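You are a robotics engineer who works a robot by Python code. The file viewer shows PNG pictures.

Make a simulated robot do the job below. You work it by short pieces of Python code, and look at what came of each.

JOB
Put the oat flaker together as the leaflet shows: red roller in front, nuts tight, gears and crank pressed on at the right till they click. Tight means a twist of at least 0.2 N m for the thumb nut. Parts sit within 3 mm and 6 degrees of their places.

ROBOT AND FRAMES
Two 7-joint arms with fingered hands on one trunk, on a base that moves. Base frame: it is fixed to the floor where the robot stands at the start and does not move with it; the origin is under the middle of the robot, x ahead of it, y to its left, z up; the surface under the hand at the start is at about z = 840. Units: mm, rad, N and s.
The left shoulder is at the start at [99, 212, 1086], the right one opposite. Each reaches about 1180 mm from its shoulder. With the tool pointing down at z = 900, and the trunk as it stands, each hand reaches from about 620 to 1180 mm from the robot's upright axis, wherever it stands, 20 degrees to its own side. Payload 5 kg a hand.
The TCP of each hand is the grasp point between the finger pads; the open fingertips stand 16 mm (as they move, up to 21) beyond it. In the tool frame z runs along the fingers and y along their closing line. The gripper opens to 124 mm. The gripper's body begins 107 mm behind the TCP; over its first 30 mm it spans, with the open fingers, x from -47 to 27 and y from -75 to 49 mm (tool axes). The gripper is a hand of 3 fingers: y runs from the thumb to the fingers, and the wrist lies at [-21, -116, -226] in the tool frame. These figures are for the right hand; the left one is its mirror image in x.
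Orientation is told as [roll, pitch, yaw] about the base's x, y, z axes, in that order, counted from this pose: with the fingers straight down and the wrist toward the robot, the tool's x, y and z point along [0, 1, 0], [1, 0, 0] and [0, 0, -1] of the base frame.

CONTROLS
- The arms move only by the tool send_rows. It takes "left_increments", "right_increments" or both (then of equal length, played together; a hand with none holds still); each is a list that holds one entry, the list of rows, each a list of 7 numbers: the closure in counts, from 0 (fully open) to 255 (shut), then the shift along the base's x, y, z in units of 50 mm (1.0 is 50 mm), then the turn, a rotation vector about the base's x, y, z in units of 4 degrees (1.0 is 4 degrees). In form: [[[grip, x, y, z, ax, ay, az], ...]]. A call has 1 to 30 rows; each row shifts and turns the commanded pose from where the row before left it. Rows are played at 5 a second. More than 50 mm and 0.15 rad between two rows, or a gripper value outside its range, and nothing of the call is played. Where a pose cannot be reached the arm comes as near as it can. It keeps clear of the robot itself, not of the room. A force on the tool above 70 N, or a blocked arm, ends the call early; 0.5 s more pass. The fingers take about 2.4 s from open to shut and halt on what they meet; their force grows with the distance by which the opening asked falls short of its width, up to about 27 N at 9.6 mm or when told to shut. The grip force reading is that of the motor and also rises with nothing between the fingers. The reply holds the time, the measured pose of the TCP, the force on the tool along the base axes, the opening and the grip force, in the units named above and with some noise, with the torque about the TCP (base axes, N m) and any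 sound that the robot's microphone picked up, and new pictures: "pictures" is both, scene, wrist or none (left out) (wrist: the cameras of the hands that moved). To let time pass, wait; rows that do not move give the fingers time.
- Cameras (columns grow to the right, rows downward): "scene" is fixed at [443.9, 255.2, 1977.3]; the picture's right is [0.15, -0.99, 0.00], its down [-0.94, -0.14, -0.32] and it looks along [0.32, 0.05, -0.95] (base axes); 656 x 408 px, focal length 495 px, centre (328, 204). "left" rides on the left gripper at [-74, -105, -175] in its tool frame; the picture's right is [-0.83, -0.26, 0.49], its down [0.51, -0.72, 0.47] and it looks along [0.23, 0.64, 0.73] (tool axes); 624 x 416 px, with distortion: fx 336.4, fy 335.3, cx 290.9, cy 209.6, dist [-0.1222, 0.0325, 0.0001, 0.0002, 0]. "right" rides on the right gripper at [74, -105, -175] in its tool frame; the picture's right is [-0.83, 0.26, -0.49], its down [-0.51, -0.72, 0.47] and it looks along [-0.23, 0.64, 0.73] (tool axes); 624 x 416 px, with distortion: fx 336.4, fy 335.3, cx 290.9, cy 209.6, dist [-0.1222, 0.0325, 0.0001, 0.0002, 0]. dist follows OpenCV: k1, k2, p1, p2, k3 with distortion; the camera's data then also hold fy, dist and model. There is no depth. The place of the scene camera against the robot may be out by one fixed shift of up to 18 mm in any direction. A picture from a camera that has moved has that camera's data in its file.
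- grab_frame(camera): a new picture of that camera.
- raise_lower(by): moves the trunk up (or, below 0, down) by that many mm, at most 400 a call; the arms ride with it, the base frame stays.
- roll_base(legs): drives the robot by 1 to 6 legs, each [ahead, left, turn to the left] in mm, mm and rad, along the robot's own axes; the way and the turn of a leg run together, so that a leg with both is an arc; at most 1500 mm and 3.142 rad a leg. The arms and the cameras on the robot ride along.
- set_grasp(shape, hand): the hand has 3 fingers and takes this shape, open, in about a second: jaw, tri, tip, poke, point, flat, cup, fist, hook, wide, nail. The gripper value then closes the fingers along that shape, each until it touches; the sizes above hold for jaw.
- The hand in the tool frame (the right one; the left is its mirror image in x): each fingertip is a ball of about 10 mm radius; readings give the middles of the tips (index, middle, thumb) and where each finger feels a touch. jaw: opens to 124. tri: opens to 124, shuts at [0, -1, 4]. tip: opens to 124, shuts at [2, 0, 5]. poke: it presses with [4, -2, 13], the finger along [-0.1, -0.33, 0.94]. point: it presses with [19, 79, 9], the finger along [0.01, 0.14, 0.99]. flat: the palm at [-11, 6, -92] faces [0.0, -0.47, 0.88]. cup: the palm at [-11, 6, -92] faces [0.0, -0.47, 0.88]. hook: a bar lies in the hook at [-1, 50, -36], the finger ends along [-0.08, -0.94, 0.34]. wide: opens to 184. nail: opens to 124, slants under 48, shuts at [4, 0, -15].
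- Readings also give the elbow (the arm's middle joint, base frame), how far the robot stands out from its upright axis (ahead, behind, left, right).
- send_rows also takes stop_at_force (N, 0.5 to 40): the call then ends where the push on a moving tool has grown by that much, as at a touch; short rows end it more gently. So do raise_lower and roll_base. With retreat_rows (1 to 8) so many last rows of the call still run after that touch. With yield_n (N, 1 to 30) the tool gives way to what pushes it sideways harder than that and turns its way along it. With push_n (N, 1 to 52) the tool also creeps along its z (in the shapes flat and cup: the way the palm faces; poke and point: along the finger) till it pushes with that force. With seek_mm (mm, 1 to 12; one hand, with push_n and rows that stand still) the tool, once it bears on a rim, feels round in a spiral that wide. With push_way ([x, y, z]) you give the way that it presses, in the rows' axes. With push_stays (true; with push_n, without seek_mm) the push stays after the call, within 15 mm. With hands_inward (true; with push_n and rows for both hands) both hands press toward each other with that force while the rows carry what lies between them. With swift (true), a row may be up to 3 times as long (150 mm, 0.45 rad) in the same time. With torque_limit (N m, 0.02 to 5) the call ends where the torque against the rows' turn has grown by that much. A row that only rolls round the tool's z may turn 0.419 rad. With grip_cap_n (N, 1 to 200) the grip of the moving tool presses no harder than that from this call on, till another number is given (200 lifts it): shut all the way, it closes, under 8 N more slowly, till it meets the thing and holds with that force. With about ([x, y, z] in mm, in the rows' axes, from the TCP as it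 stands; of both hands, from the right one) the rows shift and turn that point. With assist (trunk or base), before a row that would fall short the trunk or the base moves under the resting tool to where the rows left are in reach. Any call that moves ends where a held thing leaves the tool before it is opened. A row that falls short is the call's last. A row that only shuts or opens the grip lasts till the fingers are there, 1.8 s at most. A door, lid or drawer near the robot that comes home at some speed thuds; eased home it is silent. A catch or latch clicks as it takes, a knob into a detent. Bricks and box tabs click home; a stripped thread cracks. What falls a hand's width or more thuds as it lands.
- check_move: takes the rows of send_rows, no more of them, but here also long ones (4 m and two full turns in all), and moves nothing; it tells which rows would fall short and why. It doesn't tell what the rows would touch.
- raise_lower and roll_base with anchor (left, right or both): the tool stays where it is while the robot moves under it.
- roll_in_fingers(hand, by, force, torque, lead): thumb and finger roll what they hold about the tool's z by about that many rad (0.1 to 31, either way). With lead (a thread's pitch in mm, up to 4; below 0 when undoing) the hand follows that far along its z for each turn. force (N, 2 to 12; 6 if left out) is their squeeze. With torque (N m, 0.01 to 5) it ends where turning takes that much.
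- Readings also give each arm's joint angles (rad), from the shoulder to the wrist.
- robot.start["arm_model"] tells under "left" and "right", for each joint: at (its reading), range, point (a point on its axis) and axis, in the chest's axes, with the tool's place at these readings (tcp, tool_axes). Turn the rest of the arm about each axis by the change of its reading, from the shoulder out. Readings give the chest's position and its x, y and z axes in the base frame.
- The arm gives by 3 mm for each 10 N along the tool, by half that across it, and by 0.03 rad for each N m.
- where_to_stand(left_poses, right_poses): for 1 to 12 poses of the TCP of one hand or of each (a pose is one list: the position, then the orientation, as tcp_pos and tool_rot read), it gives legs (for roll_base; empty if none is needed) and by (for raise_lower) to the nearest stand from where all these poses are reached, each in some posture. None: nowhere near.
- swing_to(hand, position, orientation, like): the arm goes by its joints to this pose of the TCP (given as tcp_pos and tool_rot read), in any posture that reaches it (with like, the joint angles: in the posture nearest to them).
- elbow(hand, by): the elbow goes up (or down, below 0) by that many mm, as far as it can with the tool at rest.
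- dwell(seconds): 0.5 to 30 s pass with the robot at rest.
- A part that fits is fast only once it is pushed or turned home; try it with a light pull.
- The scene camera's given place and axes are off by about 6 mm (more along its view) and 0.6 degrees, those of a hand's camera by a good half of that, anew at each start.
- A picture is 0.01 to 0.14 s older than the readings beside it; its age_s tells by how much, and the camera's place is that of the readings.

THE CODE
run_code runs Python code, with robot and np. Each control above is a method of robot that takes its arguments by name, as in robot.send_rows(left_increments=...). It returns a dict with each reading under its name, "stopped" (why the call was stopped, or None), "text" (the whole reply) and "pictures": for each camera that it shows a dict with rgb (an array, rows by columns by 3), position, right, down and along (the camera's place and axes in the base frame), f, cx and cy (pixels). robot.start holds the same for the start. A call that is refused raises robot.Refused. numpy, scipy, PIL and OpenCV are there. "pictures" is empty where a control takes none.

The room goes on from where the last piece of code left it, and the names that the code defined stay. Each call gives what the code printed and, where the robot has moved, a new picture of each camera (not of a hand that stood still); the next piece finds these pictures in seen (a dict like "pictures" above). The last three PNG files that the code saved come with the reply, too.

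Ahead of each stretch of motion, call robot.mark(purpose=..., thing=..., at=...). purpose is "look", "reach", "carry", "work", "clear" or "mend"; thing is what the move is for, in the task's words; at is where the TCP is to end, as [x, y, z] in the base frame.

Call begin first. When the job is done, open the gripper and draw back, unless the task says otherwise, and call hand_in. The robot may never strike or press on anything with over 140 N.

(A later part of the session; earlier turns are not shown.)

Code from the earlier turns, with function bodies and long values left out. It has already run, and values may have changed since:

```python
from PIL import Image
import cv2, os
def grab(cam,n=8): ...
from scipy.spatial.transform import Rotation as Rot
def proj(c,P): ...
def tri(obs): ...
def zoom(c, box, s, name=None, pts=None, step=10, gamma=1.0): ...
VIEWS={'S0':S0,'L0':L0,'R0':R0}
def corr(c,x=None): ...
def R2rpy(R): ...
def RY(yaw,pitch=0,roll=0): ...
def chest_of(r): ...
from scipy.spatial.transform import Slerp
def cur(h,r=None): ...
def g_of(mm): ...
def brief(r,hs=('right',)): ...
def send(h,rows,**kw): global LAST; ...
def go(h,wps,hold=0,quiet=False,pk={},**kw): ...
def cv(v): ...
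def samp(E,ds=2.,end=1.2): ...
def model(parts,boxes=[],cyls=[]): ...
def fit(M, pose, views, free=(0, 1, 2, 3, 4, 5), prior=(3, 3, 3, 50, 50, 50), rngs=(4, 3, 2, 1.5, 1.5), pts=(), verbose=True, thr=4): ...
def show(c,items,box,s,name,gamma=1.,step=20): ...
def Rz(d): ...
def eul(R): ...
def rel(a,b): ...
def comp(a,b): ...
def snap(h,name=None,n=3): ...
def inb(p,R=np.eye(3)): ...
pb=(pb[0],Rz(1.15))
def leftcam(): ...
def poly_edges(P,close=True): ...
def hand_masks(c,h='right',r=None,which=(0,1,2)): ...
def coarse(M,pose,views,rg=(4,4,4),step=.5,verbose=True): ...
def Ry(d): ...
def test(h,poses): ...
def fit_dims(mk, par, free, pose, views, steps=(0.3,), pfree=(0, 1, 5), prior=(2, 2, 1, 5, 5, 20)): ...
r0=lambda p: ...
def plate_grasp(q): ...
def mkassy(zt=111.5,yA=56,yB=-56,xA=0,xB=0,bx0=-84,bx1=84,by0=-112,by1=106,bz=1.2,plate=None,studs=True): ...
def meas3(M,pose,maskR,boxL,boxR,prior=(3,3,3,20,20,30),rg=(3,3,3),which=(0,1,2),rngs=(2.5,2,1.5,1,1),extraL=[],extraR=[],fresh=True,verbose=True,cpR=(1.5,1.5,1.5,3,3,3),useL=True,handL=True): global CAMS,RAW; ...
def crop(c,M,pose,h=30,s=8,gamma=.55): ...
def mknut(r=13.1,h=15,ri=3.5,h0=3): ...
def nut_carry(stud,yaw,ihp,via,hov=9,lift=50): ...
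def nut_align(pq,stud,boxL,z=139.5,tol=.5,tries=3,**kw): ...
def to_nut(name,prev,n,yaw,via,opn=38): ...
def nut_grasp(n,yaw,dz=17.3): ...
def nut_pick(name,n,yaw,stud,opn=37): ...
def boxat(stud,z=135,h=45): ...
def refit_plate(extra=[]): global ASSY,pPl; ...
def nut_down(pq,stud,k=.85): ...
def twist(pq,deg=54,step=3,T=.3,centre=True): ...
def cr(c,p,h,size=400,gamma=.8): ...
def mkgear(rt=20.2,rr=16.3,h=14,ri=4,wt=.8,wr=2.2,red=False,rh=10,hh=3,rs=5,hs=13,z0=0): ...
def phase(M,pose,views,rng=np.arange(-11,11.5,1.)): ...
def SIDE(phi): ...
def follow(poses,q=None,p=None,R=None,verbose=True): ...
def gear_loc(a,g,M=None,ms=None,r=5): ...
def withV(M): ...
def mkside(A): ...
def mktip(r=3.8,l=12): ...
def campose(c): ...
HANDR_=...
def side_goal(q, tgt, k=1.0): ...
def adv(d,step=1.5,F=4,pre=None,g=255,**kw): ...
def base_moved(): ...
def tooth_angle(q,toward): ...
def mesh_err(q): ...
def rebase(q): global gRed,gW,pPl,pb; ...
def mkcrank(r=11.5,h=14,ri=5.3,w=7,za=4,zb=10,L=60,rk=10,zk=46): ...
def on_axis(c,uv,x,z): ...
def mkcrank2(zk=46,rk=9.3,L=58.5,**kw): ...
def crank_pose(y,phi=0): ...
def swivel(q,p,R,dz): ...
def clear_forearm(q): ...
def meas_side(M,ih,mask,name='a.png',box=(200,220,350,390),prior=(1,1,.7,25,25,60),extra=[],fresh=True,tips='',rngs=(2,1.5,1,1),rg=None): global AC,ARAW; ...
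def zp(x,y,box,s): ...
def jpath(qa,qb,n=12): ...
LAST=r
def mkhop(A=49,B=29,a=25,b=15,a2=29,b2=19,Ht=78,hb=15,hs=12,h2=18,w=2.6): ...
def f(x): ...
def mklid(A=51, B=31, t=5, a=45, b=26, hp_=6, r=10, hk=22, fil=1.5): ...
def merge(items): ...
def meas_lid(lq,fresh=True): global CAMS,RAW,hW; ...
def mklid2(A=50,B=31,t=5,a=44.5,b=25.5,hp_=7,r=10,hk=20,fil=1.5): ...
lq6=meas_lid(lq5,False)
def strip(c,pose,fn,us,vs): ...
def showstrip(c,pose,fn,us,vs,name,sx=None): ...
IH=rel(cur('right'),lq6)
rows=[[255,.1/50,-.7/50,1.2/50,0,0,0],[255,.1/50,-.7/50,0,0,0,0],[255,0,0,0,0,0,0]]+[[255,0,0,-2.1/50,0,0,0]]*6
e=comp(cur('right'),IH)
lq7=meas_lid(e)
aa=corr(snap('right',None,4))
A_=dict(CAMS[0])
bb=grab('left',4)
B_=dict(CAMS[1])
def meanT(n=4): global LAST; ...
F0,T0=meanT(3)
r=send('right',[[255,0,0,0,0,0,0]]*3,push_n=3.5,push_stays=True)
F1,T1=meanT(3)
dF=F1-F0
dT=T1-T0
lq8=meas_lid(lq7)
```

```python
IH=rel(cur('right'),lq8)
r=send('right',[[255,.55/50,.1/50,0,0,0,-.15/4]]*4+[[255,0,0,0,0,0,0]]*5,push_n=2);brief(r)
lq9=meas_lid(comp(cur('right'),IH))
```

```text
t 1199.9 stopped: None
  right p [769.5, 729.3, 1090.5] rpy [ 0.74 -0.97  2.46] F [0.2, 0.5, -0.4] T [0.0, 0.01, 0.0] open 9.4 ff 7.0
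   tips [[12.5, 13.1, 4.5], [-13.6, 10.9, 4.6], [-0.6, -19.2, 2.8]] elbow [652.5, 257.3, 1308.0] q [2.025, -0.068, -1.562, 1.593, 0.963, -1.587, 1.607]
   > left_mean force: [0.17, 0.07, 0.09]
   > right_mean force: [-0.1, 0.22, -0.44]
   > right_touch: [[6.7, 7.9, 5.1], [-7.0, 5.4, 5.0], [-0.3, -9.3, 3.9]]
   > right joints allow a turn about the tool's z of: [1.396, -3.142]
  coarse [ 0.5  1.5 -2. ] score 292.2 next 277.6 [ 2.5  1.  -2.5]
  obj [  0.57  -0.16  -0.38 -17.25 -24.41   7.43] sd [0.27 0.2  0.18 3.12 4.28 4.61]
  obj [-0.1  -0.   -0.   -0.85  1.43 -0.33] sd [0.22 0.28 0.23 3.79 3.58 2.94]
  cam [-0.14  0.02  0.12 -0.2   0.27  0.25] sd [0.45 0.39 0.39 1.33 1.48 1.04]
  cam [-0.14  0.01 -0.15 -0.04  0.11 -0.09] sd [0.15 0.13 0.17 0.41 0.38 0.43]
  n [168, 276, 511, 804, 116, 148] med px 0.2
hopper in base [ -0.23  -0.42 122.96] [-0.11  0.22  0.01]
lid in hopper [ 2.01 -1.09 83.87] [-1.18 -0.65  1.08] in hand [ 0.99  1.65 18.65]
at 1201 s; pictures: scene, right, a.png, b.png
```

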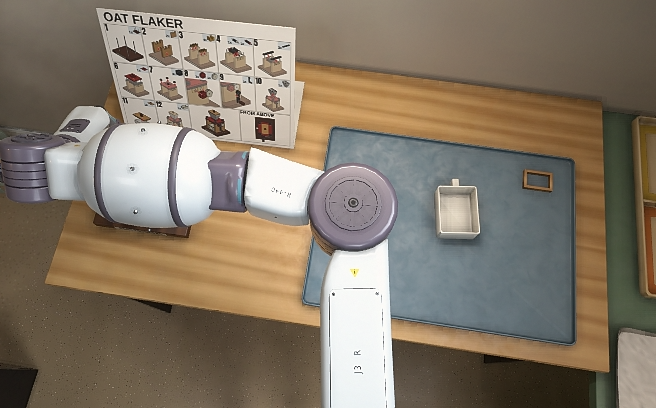

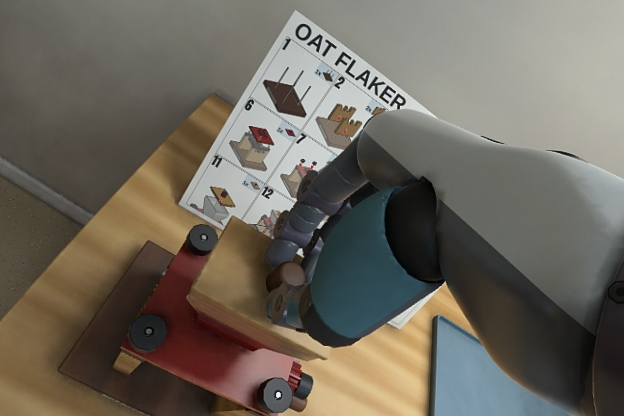

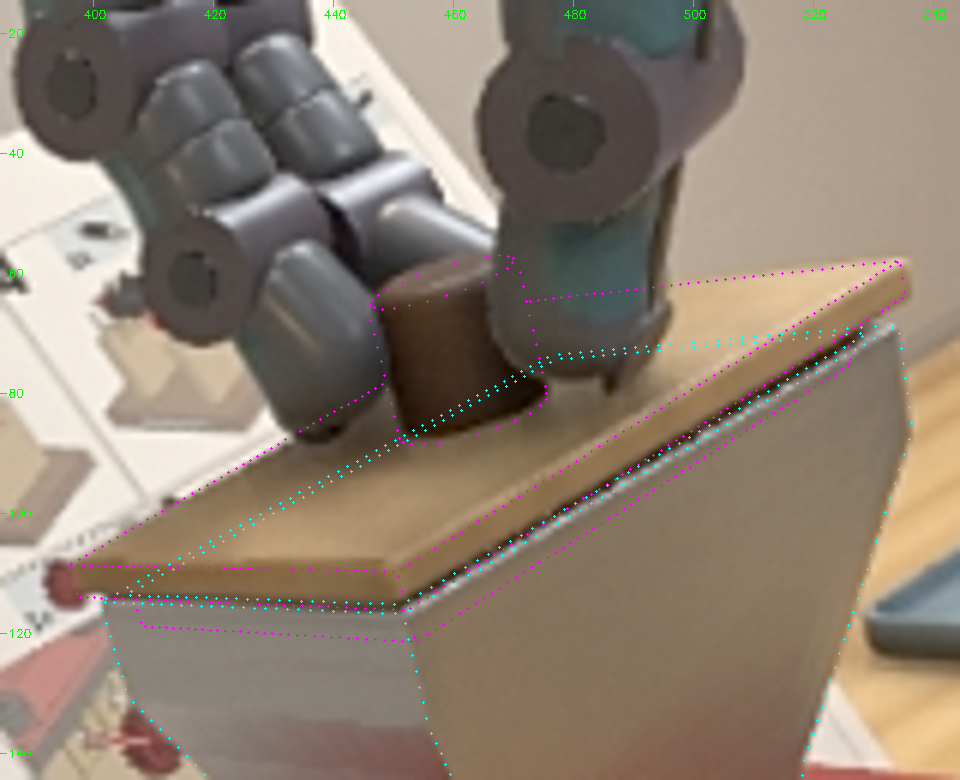

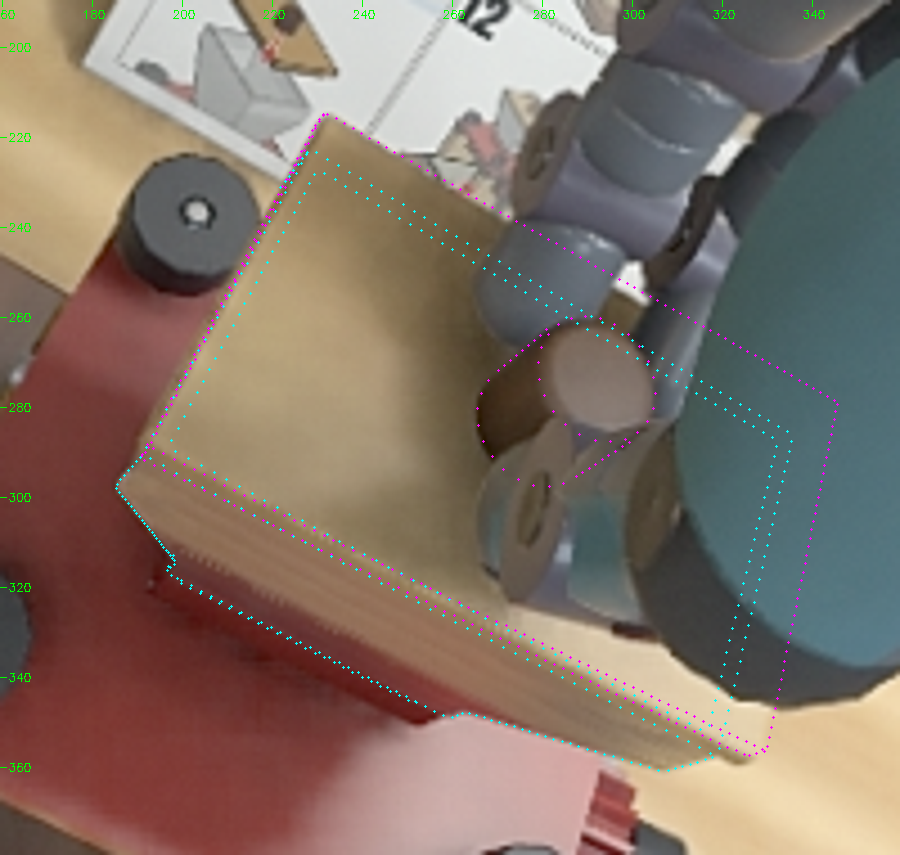

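```python
r=send('right',[[255,0,0,-1.6/50,0,0,0]]*4,stop_at_force=3);brief(r)
b=leftcam();zoom(b,(385,15,545,145),6,'a.png',gamma=.7)
# drawer views
L=[]
for k in VIEWS:
    if k[0] in 'R':
        c=cv(k);u=proj(c,np.array([[835,25,875.]]))[0]
        if 20<u[0]<600 and 20<u[1]<396 and (np.array([835,25,875.])-c['position'])@c['along']>0: L.append(k)
ims=[cr(cv(k),[835,25,875],int(336*85/np.linalg.norm(cv(k)['position']-[835,25,875])*1.2),330,1.2) for k in L]+[cr(cv('S2'),[835,25,875],42,330,1.2)]
for im,k in zip(ims,L+['S2']): cv2.putText(im,k,(250,320),0,.7,(255,0,0),2)
while len(ims)%4: ims.append(ims[0]*0)
Image.fromarray(np.vstack([np.hstack(ims[i:i+4]) for i in range(0,len(ims),4)])).save('b.png')
```

```text
t 1204.1 stopped: stopped in row 4 (right hand): the force on the tool changed by as much as was asked; the commanded pose now lies on the row's line, as far along as the tool got
  right p [770.6, 729.5, 1086.9] rpy [ 0.69 -0.92  2.58] F [-0.4, 0.4, 0.6] T [0.03, -0.01, -0.03] open 11.3 ff 8.6
   tips [[13.3, 13.3, 4.1], [-13.6, 10.9, 4.6], [-0.1, -16.9, 3.5]] elbow [651.6, 256.4, 1305.5] q [2.021, -0.068, -1.564, 1.592, 0.958, -1.585, 1.606]
   > right_touch: [[7.6, 8.1, 4.0], [-6.5, 5.9, 4.7], [1.1, -8.7, 3.7]]
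   > right joints allow a turn about the tool's z of: [1.396, -3.142]
   > stopped in row 4 (right hand): the force on the tool changed by as much as was asked; the commanded pose now lies on the row's line, as far along as the tool got
at 1204 s; pictures: scene, a.png, b.png
```

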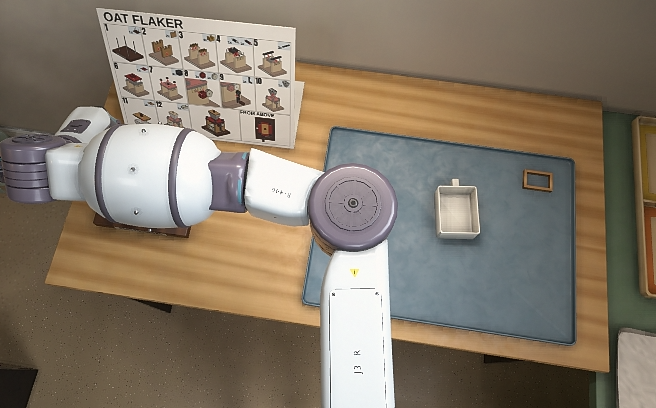

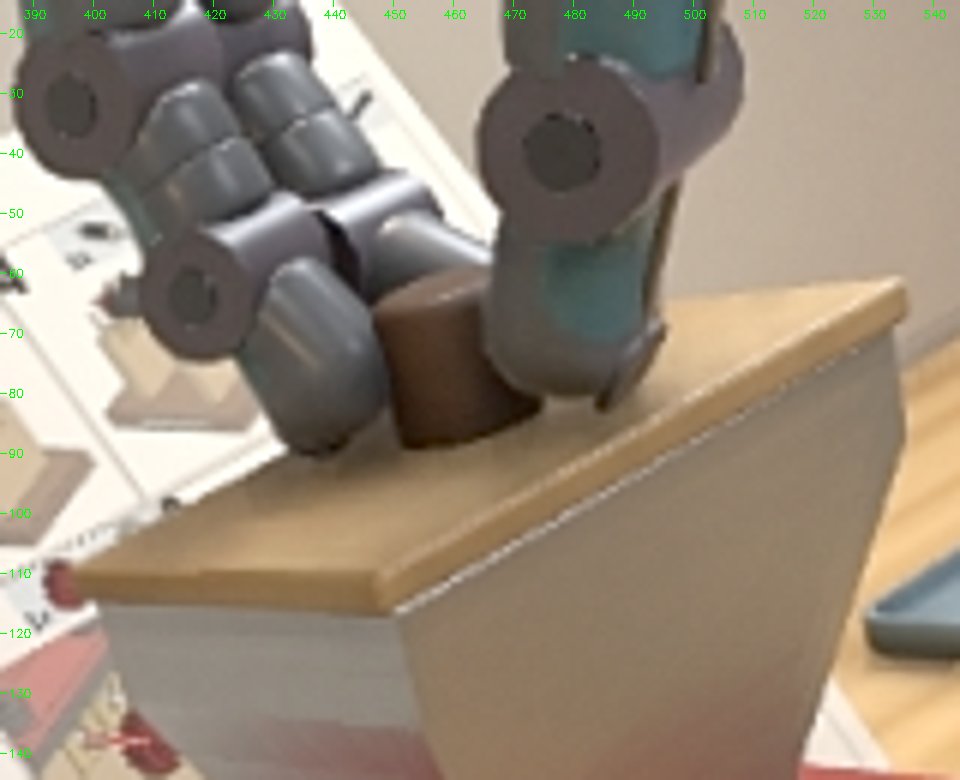

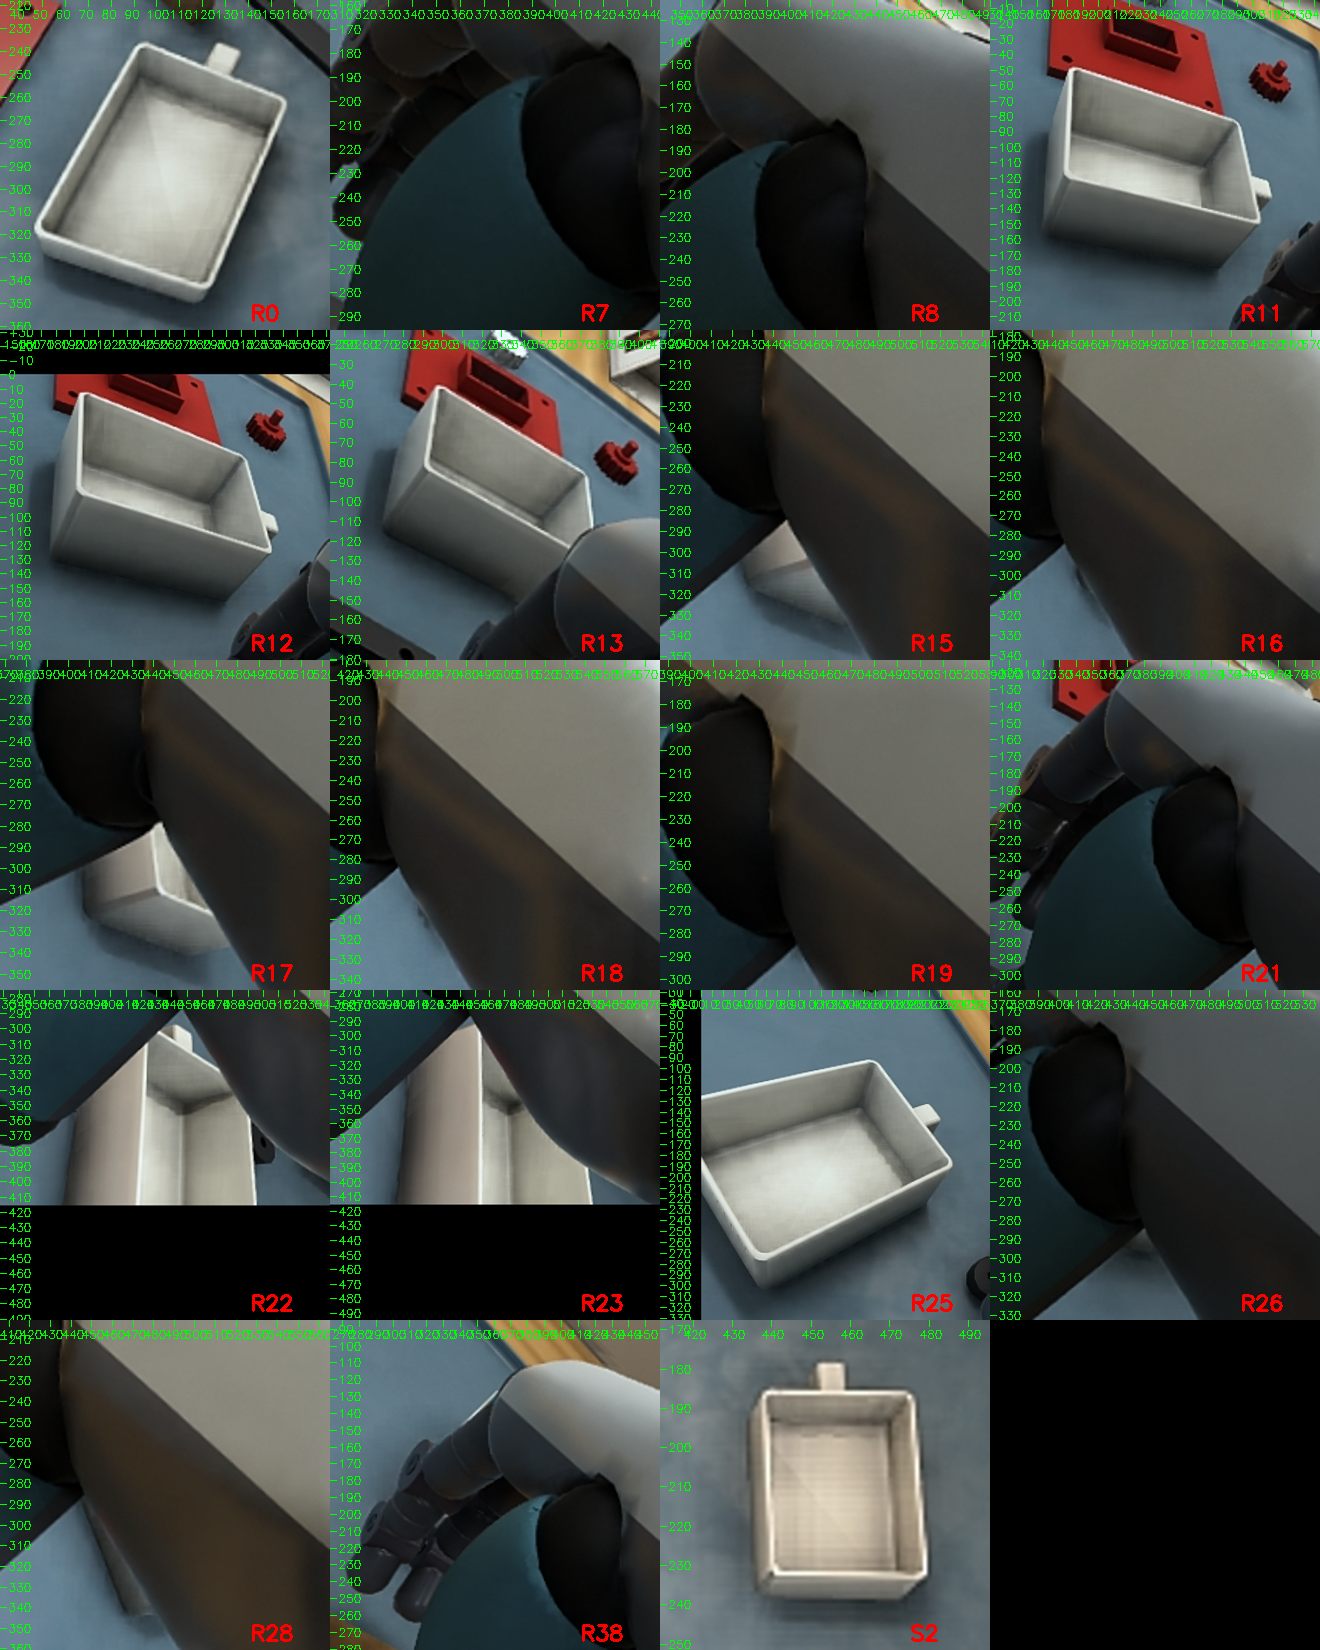

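```python
zoom(cv('R25'),(0,70,270,320),4,'a.png',gamma=1.2);zoom(cv('R11'),(150,35,345,190),5.5,'b.png',gamma=1.2);zoom(cv('R0'),(40,225,170,360),7,'c.png',gamma=1.2);
```

```text
at 1204 s; pictures: a.png, b.png, c.png
```

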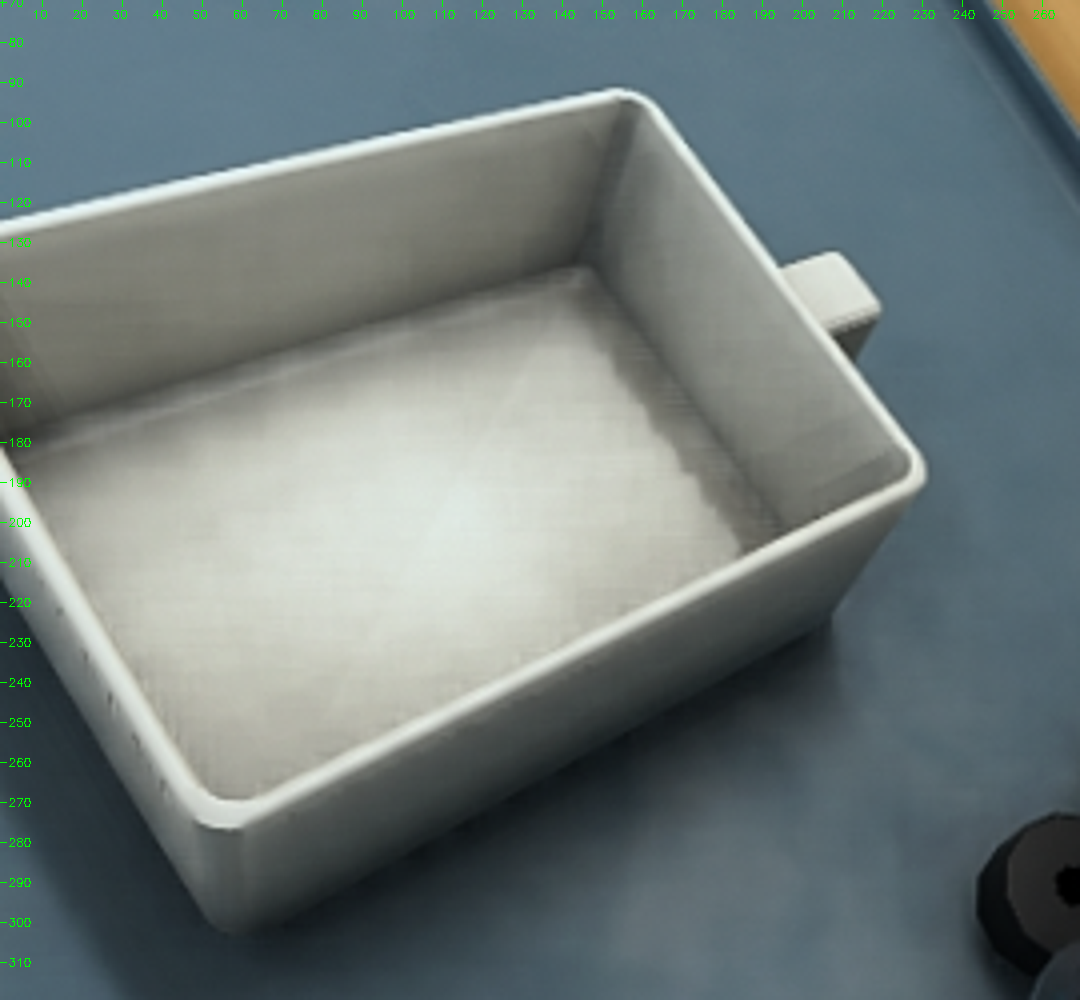

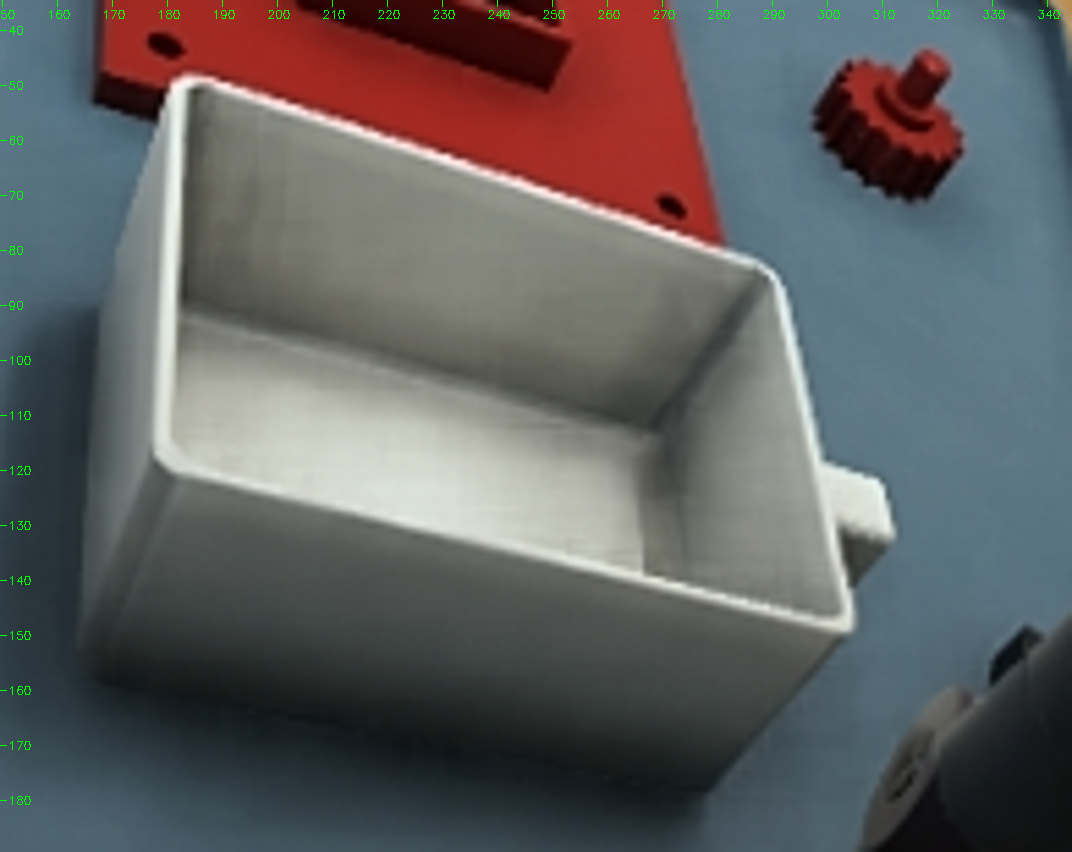

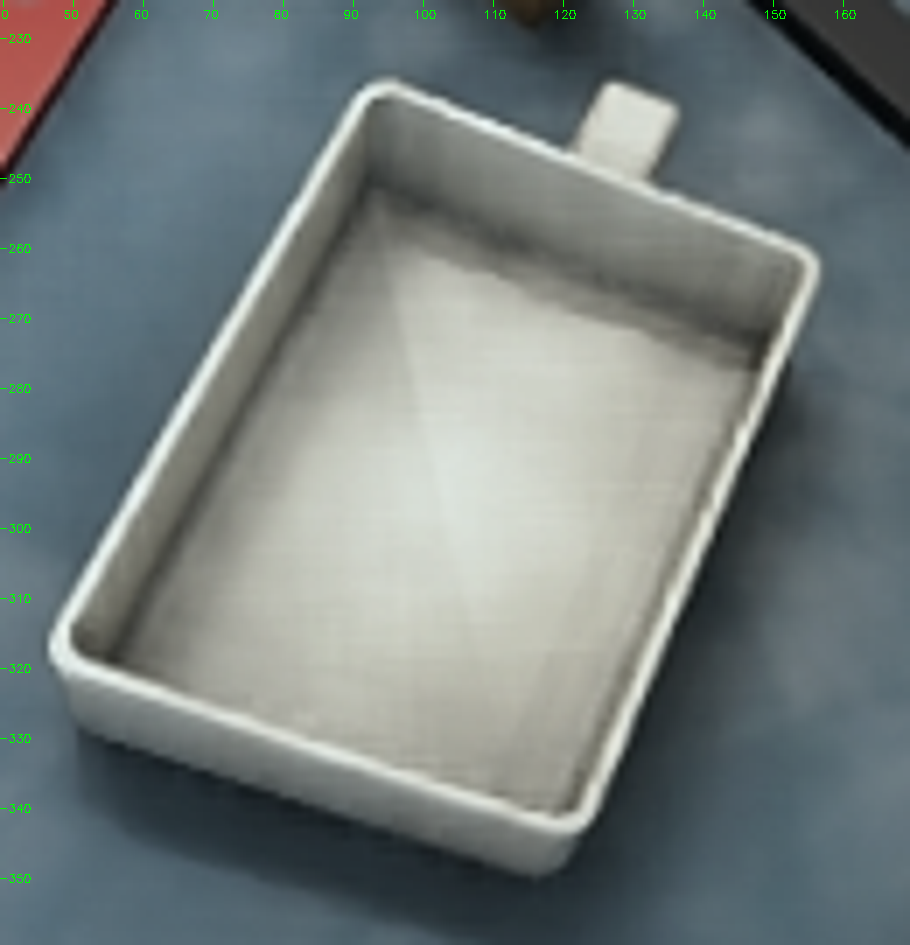

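```python
c25,c11,c0,c12=cv('R25'),cv('R11'),cv('R0'),cv('R12')
print('handle corners',tri([(c25,(208,132)),(c11,(310,121.8)),(c0,(126.3,235.8))]),tri([(c25,(220,146.5)),(c11,(312.5,132.3)),(c0,(136.7,240.3))]))
print('rim corners',tri([(c25,(159,92)),(c11,(290,83)),(c0,(93,236))]),tri([(c25,(232,188)),(c11,(305.3,149)),(c0,(156.8,261))]),tri([(c25,(55,278)),(c11,(178,119)),(c0,(123,343.5))]))
def mkdr(Lh=55,W=44,H=48,w=2.5,rc=5,hl=20,hw=7,h1=40,h0=10):
    # origin: centre of the bottom; handle toward -x
    E=[]
    for z,d in ((H,0),(H,w),(0,0)):
        l,ww=Lh-d,W-d;r_=rc+1
        E+=[(np.array([-Lh+r_,s*ww,z]),np.array([Lh-r_,s*ww,z])) for s in (-1,1)]+[(np.array([s*l,-W+r_,z]),np.array([s*l,W-r_,z])) for s in (-1,1)]
    x0,x1=-Lh,-Lh-hl
    E+=poly_edges([(x0,-hw,h1),(x1,-hw,h1),(x1,hw,h1),(x0,hw,h1)],close=False)+poly_edges([(x0,-hw,h0),(x1,-hw,h0),(x1,hw,h0),(x0,hw,h0)],close=False)+[(np.array([x1,s*hw,h0]),np.array([x1,s*hw,h1])) for s in (-1,1)]
    cy=[(np.array([i*(Lh-rc),j*(W-rc),0.]),rc,2,0,H-1) for i in (-1,1) for j in (-1,1)]
    return model([samp(E,3,1.5)],boxes=[((-Lh,-W+rc,0),(Lh,W-rc,H-.02)),((-Lh+rc,-W,0),(Lh-rc,W,H-.02)),((x1,-hw,h0),(x0,hw,h1))],cyls=cy)
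```

```text
handle corners (array([908.76,  40.29, 884.38]), [[0.6, 0.2], [0.1, -0.1], [-0.3, 0.2]]) (array([910.17,  25.53, 885.23]), [[0.2, 0.5], [0.2, -0.2], [-0.2, 0.0]])
rim corners (array([881.23,  71.78, 895.91]), [[-0.4, -0.1], [0.9, 0.2], [-0.3, 0.5]]) (array([893.34, -12.03, 895.4 ]), [[0.1, 0.1], [0.4, 0.1], [-0.3, 0.2]]) (array([784.73, -27.25, 895.59]), [[-1.2, 0.8], [1.4, 0.2], [-0.2, 0.3]])
at 1204 s; pictures: none, as the robot has not moved
```

```python
yd=np.degrees(np.arctan2(15.2,108.6))+180
dp=(np.array([833,22.3,846.5]),Rz(yd));pd=dict(Lh=56,W=44,H=49,w=2.5,rc=5,hl=21,hw=7.3,h1=38.5,h0=10)
vs=[(c25,[]),(c11,[]),(c12,[]),(c0,[])]
pd=fit_dims(mkdr,pd,['Lh','W','H','w','hl','hw','h1'],dp,vs,pfree=(0,1,5),prior=(2,2,1,5,5,20));DR=mkdr(**pd)
dp=fit(DR,dp,vs[:3],free=(0,1,5));print(dp[0],eul(dp[1]))
show(c25,[(DR,fit(DR,dp,[vs[0]],free=(0,1,5)))],(0,70,270,320),3.6,'a.png',1.2);show(c11,[(DR,fit(DR,dp,[vs[1]],free=(0,1,5)))],(150,35,345,190),5,'b.png',1.2)
for k in ['R5','R6','L5','R29','R30','R31','R32','R37','R39','R9','R10','R28','R1','L1']:
    c=cv(k);print(k,proj(c,np.array([[945,690,900.],[945,590,900.]])).round().tolist())
```

```text
{'Lh': np.float64(55.9), 'W': np.float64(43.84), 'H': np.float64(48.26), 'w': np.float64(2.38), 'rc': 5, 'hl': np.float64(21.31), 'hw': np.float64(7.27), 'h1': np.float64(37.52), 'h0': 10} [[833.4, 23.3, 846.5], [833.0, 23.1, 846.5], [832.8, 22.5, 846.5], [833.7, 22.9, 846.5]]
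fit dx [ 0.1   0.93  0.    0.    0.   -8.65] sd [0.03 0.03 0.8 ] n [292, 310, 317] med px 0.305
[833.1   23.23 846.5 ] [   0.      0.   -172.53]
fit dx [ 0.33  0.08  0.    0.    0.   -1.29] sd [0.04 0.03 0.89] n [293] med px 0.16
fit dx [-0.06  0.03  0.    0.    0.   -1.88] sd [0.05 0.07 1.48] n [310] med px 0.13
R5 [[315.0, 479.0], [283.0, 601.0]]
R6 [[315.0, 479.0], [284.0, 601.0]]
L5 [[414.0, 189.0], [462.0, 159.0]]
R29 [[228.0, 161.0], [269.0, 99.0]]
R30 [[233.0, 159.0], [278.0, 95.0]]
R31 [[70.0, 154.0], [72.0, 63.0]]
R32 [[333.0, 251.0], [382.0, 222.0]]
R37 [[282.0, 230.0], [339.0, 263.0]]
R39 [[275.0, 239.0], [329.0, 274.0]]
R9 [[-3883.0, -1439.0], [-343.0, -2.0]]
R10 [[-15517.0, -7062.0], [-705.0, -205.0]]
R28 [[-54621.0, -20695.0], [-936.0, -333.0]]
R1 [[-135.0, 172.0], [-37.0, 219.0]]
L1 [[432.0, 120.0], [489.0, 84.0]]
at 1204 s; pictures: a.png, b.png
```

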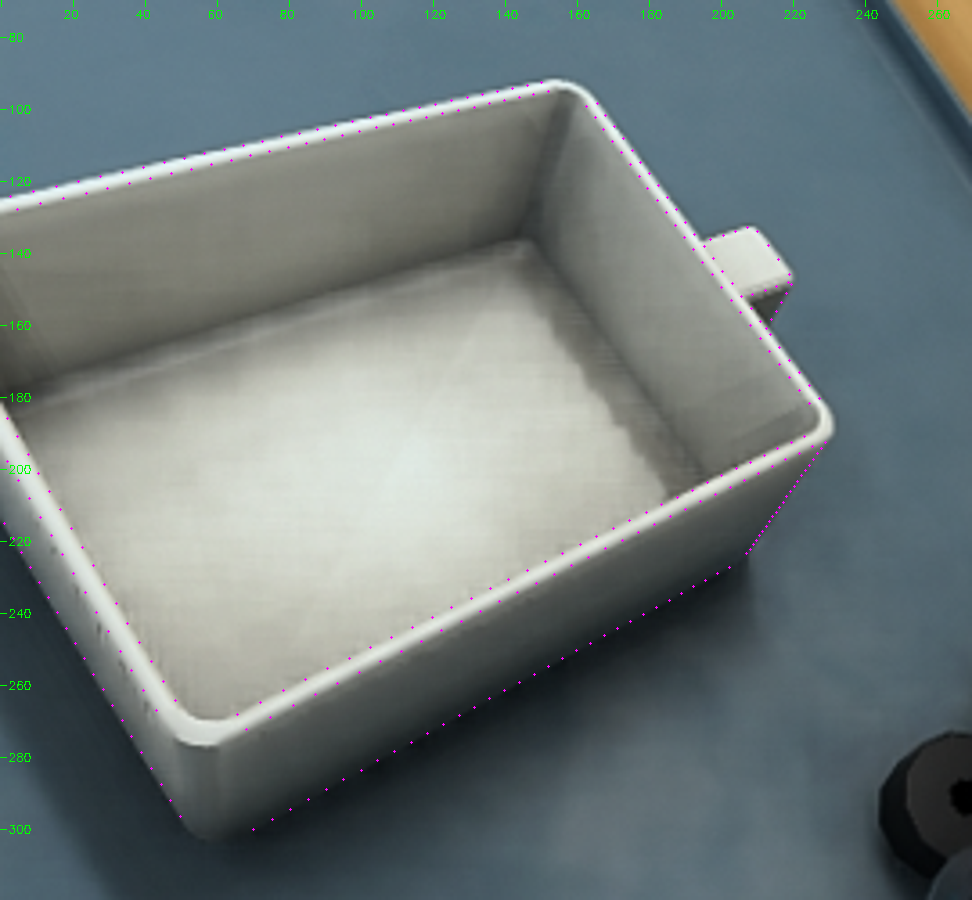

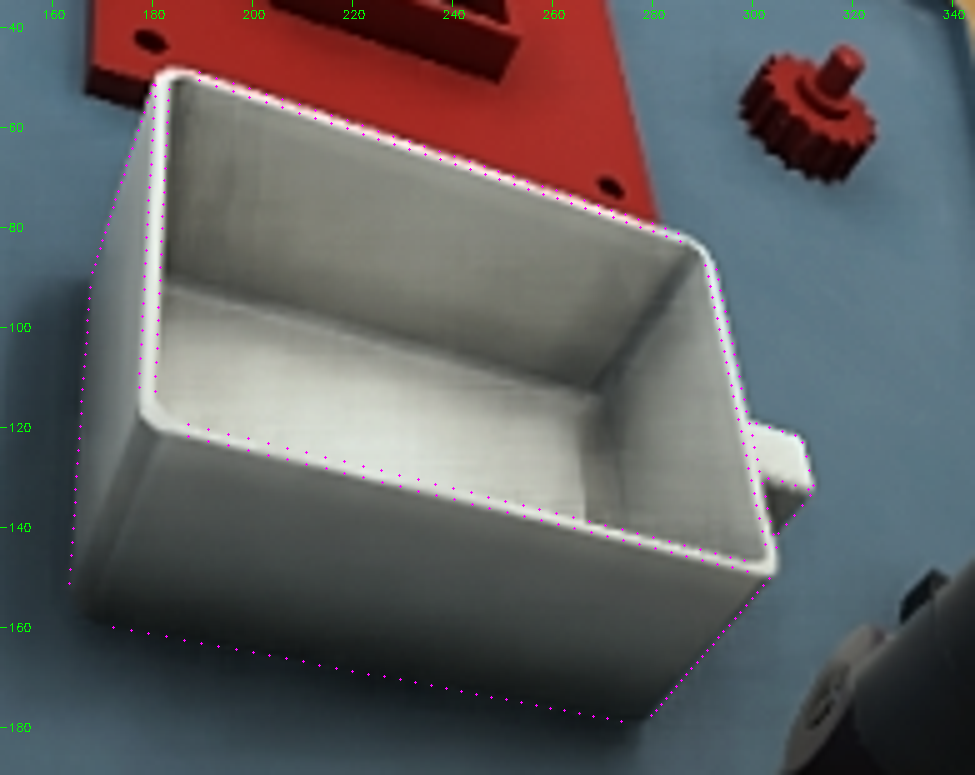

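```python
ch=chest_of(LAST)
TD=(np.array([-35.7,1.0,35.]),Ry(-25)@RY(90))   # tool in the drawer's frame
gp,gR=comp(dp,TD);print(gp,np.degrees(R2rpy(gR)))
p0,R0=cur('right')
def at_base(x,z=1.,y=-0.25): return comp(inb([x,y,z],np.eye(3)),TD)
sl=Slerp([0,1],Rot.from_matrix([R0,gR]))
W1=[(p0+[0,0,42],R0),(np.array([775,560,1128.]),sl(.15).as_matrix()),(gp+[0,15,110],gR),(gp+[0,0,45],gR),(gp,gR)]
q=np.array(LAST['right_joint angles']);p,R=p0,R0
for w in W1: q=follow([w],q,p,R);p,R=w
e=at_base(-128,7)
W2=[(gp+[0,0,50],gR),(np.array([800,150,960.]),Rz(55)@gR),(np.array([700,340,960.]),Rz(115)@gR),(np.array([612,560,930.]),e[1]),e,at_base(-51,1),(pb[0]+[-80,0,30],Rz(12)@e[1])]
for w in W2: q=follow([w],q,p,R);p,R=w
print(test('right',W1+W2))
```

```text
[868.62  26.89 881.5 ] [-25.    -0.   -82.53]
True q [ 2.06 -0.07 -1.52  1.58  1.   -1.61  1.58] elbow [ 651.  258. 1330.] wrist [ 652.  700. 1352.] [ 686.  702. 1309.]
True q [ 2.07  0.21 -1.51  1.82  1.08 -1.77  1.7 ] elbow [ 650.  126. 1332.] wrist [ 666.  568. 1358.] [ 697.  561. 1313.]
True q [ 2.08  0.66 -1.92  1.38  1.34 -1.98  1.95] elbow [ 574.  -76. 1314.] wrist [ 929.  167. 1205.] [ 915.  131. 1165.]
True q [ 2.    0.65 -1.94  1.34  1.3  -1.9   1.95] elbow [ 576.  -75. 1283.] wrist [ 929.  152. 1140.] [ 915.  116. 1100.]
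True q [ 1.95  0.63 -1.96  1.3   1.28 -1.84  1.96] elbow [ 581.  -67. 1260.] wrist [ 929.  152. 1095.] [ 915.  116. 1055.]
True q [ 2.01  0.65 -1.94  1.34  1.3  -1.9   1.95] elbow [ 575.  -75. 1286.] wrist [ 929.  152. 1145.] [ 915.  116. 1105.]
True q [ 2.14  0.72 -2.03  1.96  0.96 -1.69  1.62] elbow [ 553. -101. 1334.] wrist [ 732.  271. 1173.] [ 753.  239. 1134.]
True q [ 2.18  0.62 -2.09  2.34  0.63 -1.33  1.25] elbow [ 578.  -63. 1352.] wrist [ 561.  342. 1173.] [ 599.  344. 1134.]
True q [ 2.18  0.32 -2.13  2.26  0.51 -0.73  0.78] elbow [ 635.   69. 1361.] wrist [ 537.  443. 1143.] [ 555.  476. 1104.]
True q [ 2.1  -0.04 -2.04  1.96  0.62 -0.78  0.81] elbow [ 653.  242. 1328.] wrist [ 531.  614. 1120.] [ 549.  648. 1081.]
True q [ 2.12 -0.03 -2.08  1.81  0.7  -0.61  0.7 ] elbow [ 652.  236. 1339.] wrist [ 608.  615. 1114.] [ 626.  648. 1075.]
True q [ 2.19 -0.05 -2.18  1.76  0.78 -0.35  0.54] elbow [ 647.  243. 1367.] wrist [ 640.  602. 1108.] [ 651.  639. 1069.]
every row is in reach
right fingertips at the last pose, as now bent (base frame): [[676.0, 743.0, 887.0], [700.0, 746.0, 897.0], [694.0, 715.0, 893.0]]
at 1207 s; pictures: scene
```

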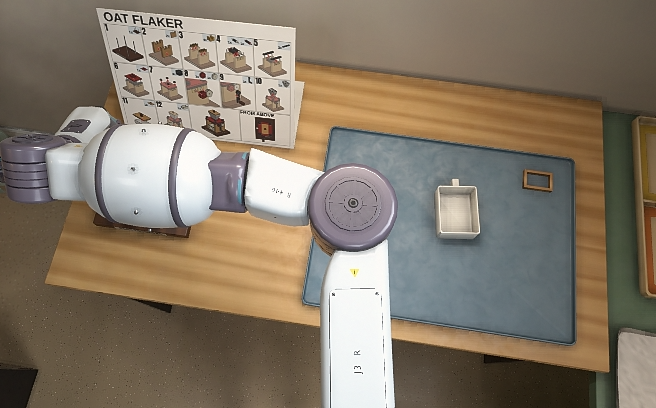

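```python
p0,R0=cur('right')
robot.mark(purpose='clear',thing='lid',at=(p0+[0,0,42]).tolist())
r=send('right',[[g_of(36),0,0,0,0,0,0]]);print('released',r['right_opening'],r['right_force'],r['stopped'])
robot.mark(purpose='reach',thing='drawer',at=gp.tolist())
r=go('right',[(p0+[0,0,44],None,g_of(36)),(np.array([775,560,1124.]),sl(.15).as_matrix(),g_of(60)),(gp+[0,22,92],gR,g_of(112)),(gp+[0,0,45],gR)],pk=dict(v=44,blend=14,ramp=2))
c=corr(snap('right','R40',2));b=leftcam()
show(c,[(DR,dp)],(120,150,520,416),2.6,'a.png',1.);zoom(b,(380,20,624,416),2.6,'b.png',gamma=.7);
```

```text
released 38.3 [0.4, -0.2, 0.9] None
t 1213.5 stopped: None
  right p [869.8, 26.2, 927.3] rpy [-25.21  -0.06 -82.51] F [-1.5, 0.0, 0.1] T [0.0, 0.02, 0.0] open 111.4 ff 0.1
   tips [[12.4, 65.8, 5.7], [-12.0, 64.7, 4.7], [-0.2, -67.0, 3.8]] elbow [584.4, -61.6, 1311.2] q [2.08, 0.613, -2.101, 1.33, 1.405, -1.812, 1.965]
   > right joints allow a turn about the tool's z of: [0.873, -3.491]
at 1214 s; pictures: scene, right, a.png, b.png
```

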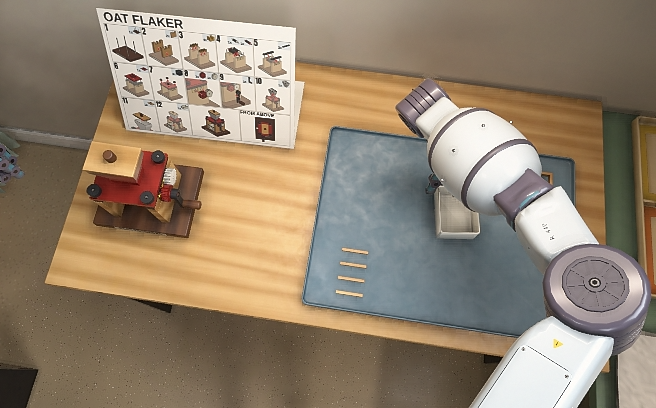

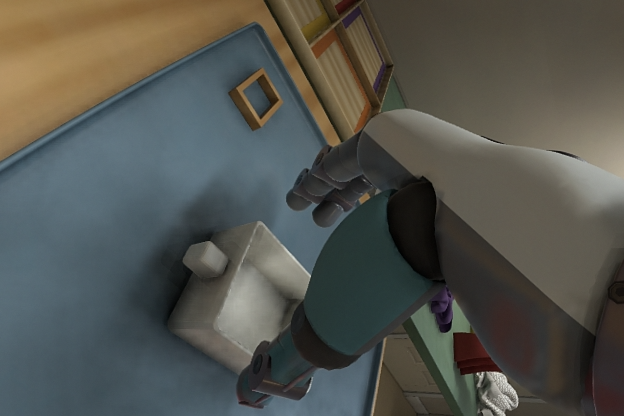

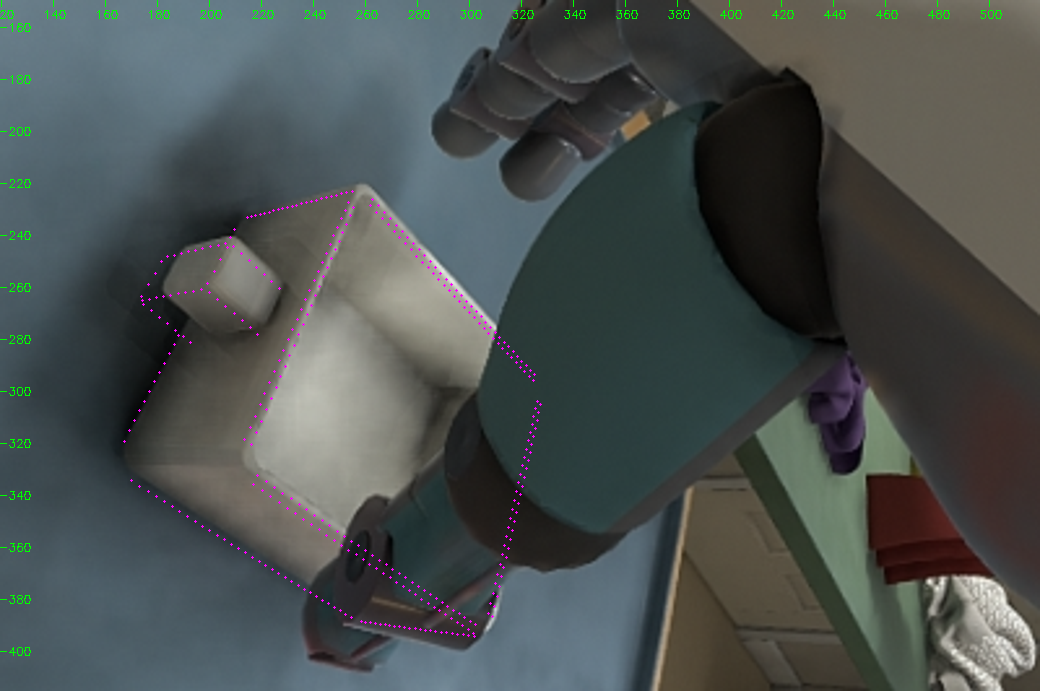

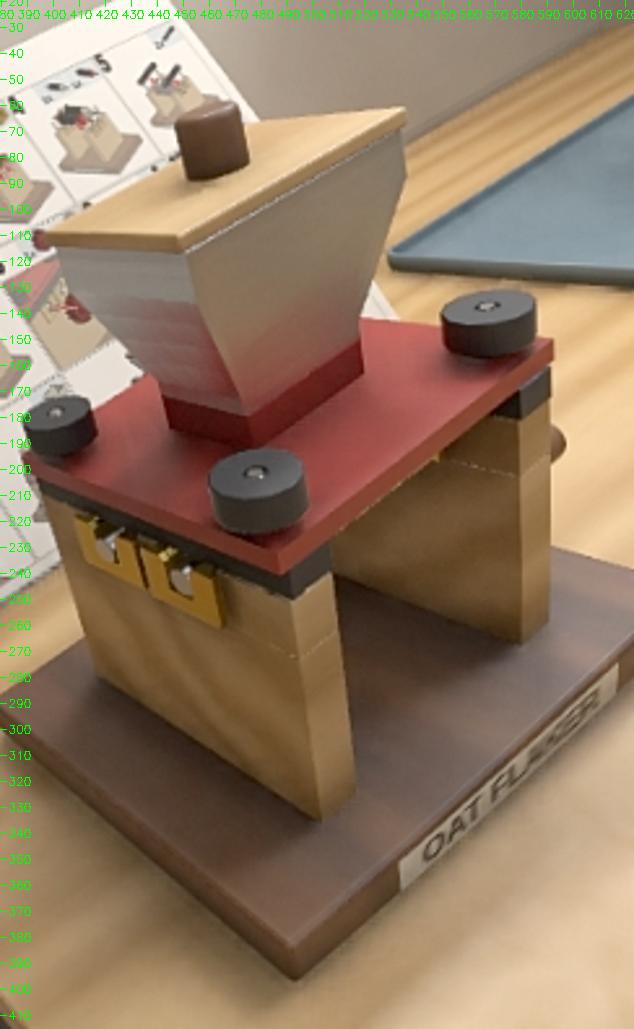

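```python
pd['h0']=21.5;DR=mkdr(**pd);mk=hand_masks(c)+HANDR_
q=fit(DR,coarse(DR,dp,[(c,mk)],(3,3,0)),[(c,mk)],free=(0,1,2,5),prior=(2,2,1,5,5,15));print(q[0],eul(q[1]))
gp,gR=comp(q,TD)
r=go('right',[(gp,gR,g_of(104))],pk=dict(v=16,ramp=1),hold=1)
c=corr(snap('right','R41',2));mk=hand_masks(c)+HANDR_
q2=fit(DR,coarse(DR,q,[(c,mk)],(3,3,2)),[(c,mk)],free=(0,1,2,5),prior=(2,2,2,5,5,15));print(q2[0],eul(q2[1]),'tool in drawer',rel(q2,cur('right'))[0])
show(c,[(DR,q2)],(140,150,440,416),3.4,'a.png',.8)
```

```text
coarse [ 0.  -2.5  0. ] score 95.2 next 78.3 [ 1.5 -1.5  0. ]
fit dx [ 0.09  0.64  0.55  0.    0.   -3.89] sd [0.17 0.18 0.25 2.04] n [168] med px 0.13
[833.19  21.37 847.05] [   0.      0.   -172.75]
t 1218.1 stopped: None
  right p [867.9, 24.9, 882.6] rpy [-25.1   -0.17 -82.51] F [0.7, -0.5, 0.0] T [0.02, 0.0, 0.0] open 102.1 ff 0.1
   tips [[11.8, 61.5, 5.1], [-11.1, 62.0, 4.9], [0.2, -63.0, 3.3]] elbow [592.9, -53.6, 1294.7] q [2.044, 0.597, -2.126, 1.306, 1.398, -1.763, 1.984]
   > right joints allow a turn about the tool's z of: [1.047, -3.491]
  coarse [-0.5 -1.   0. ] score 46.2 next 44.3 [-1.5 -2.  -1.5]
fit dx [-0.2  -0.34 -0.38  0.    0.    2.66] sd [0.31 0.4  0.4  3.67] n [82] med px 0.12
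[832.48  20.03 846.66] [   0.     0.  -172.6] tool in drawer [-35.75  -0.27  35.94]
at 1219 s; pictures: scene, right, a.png
```

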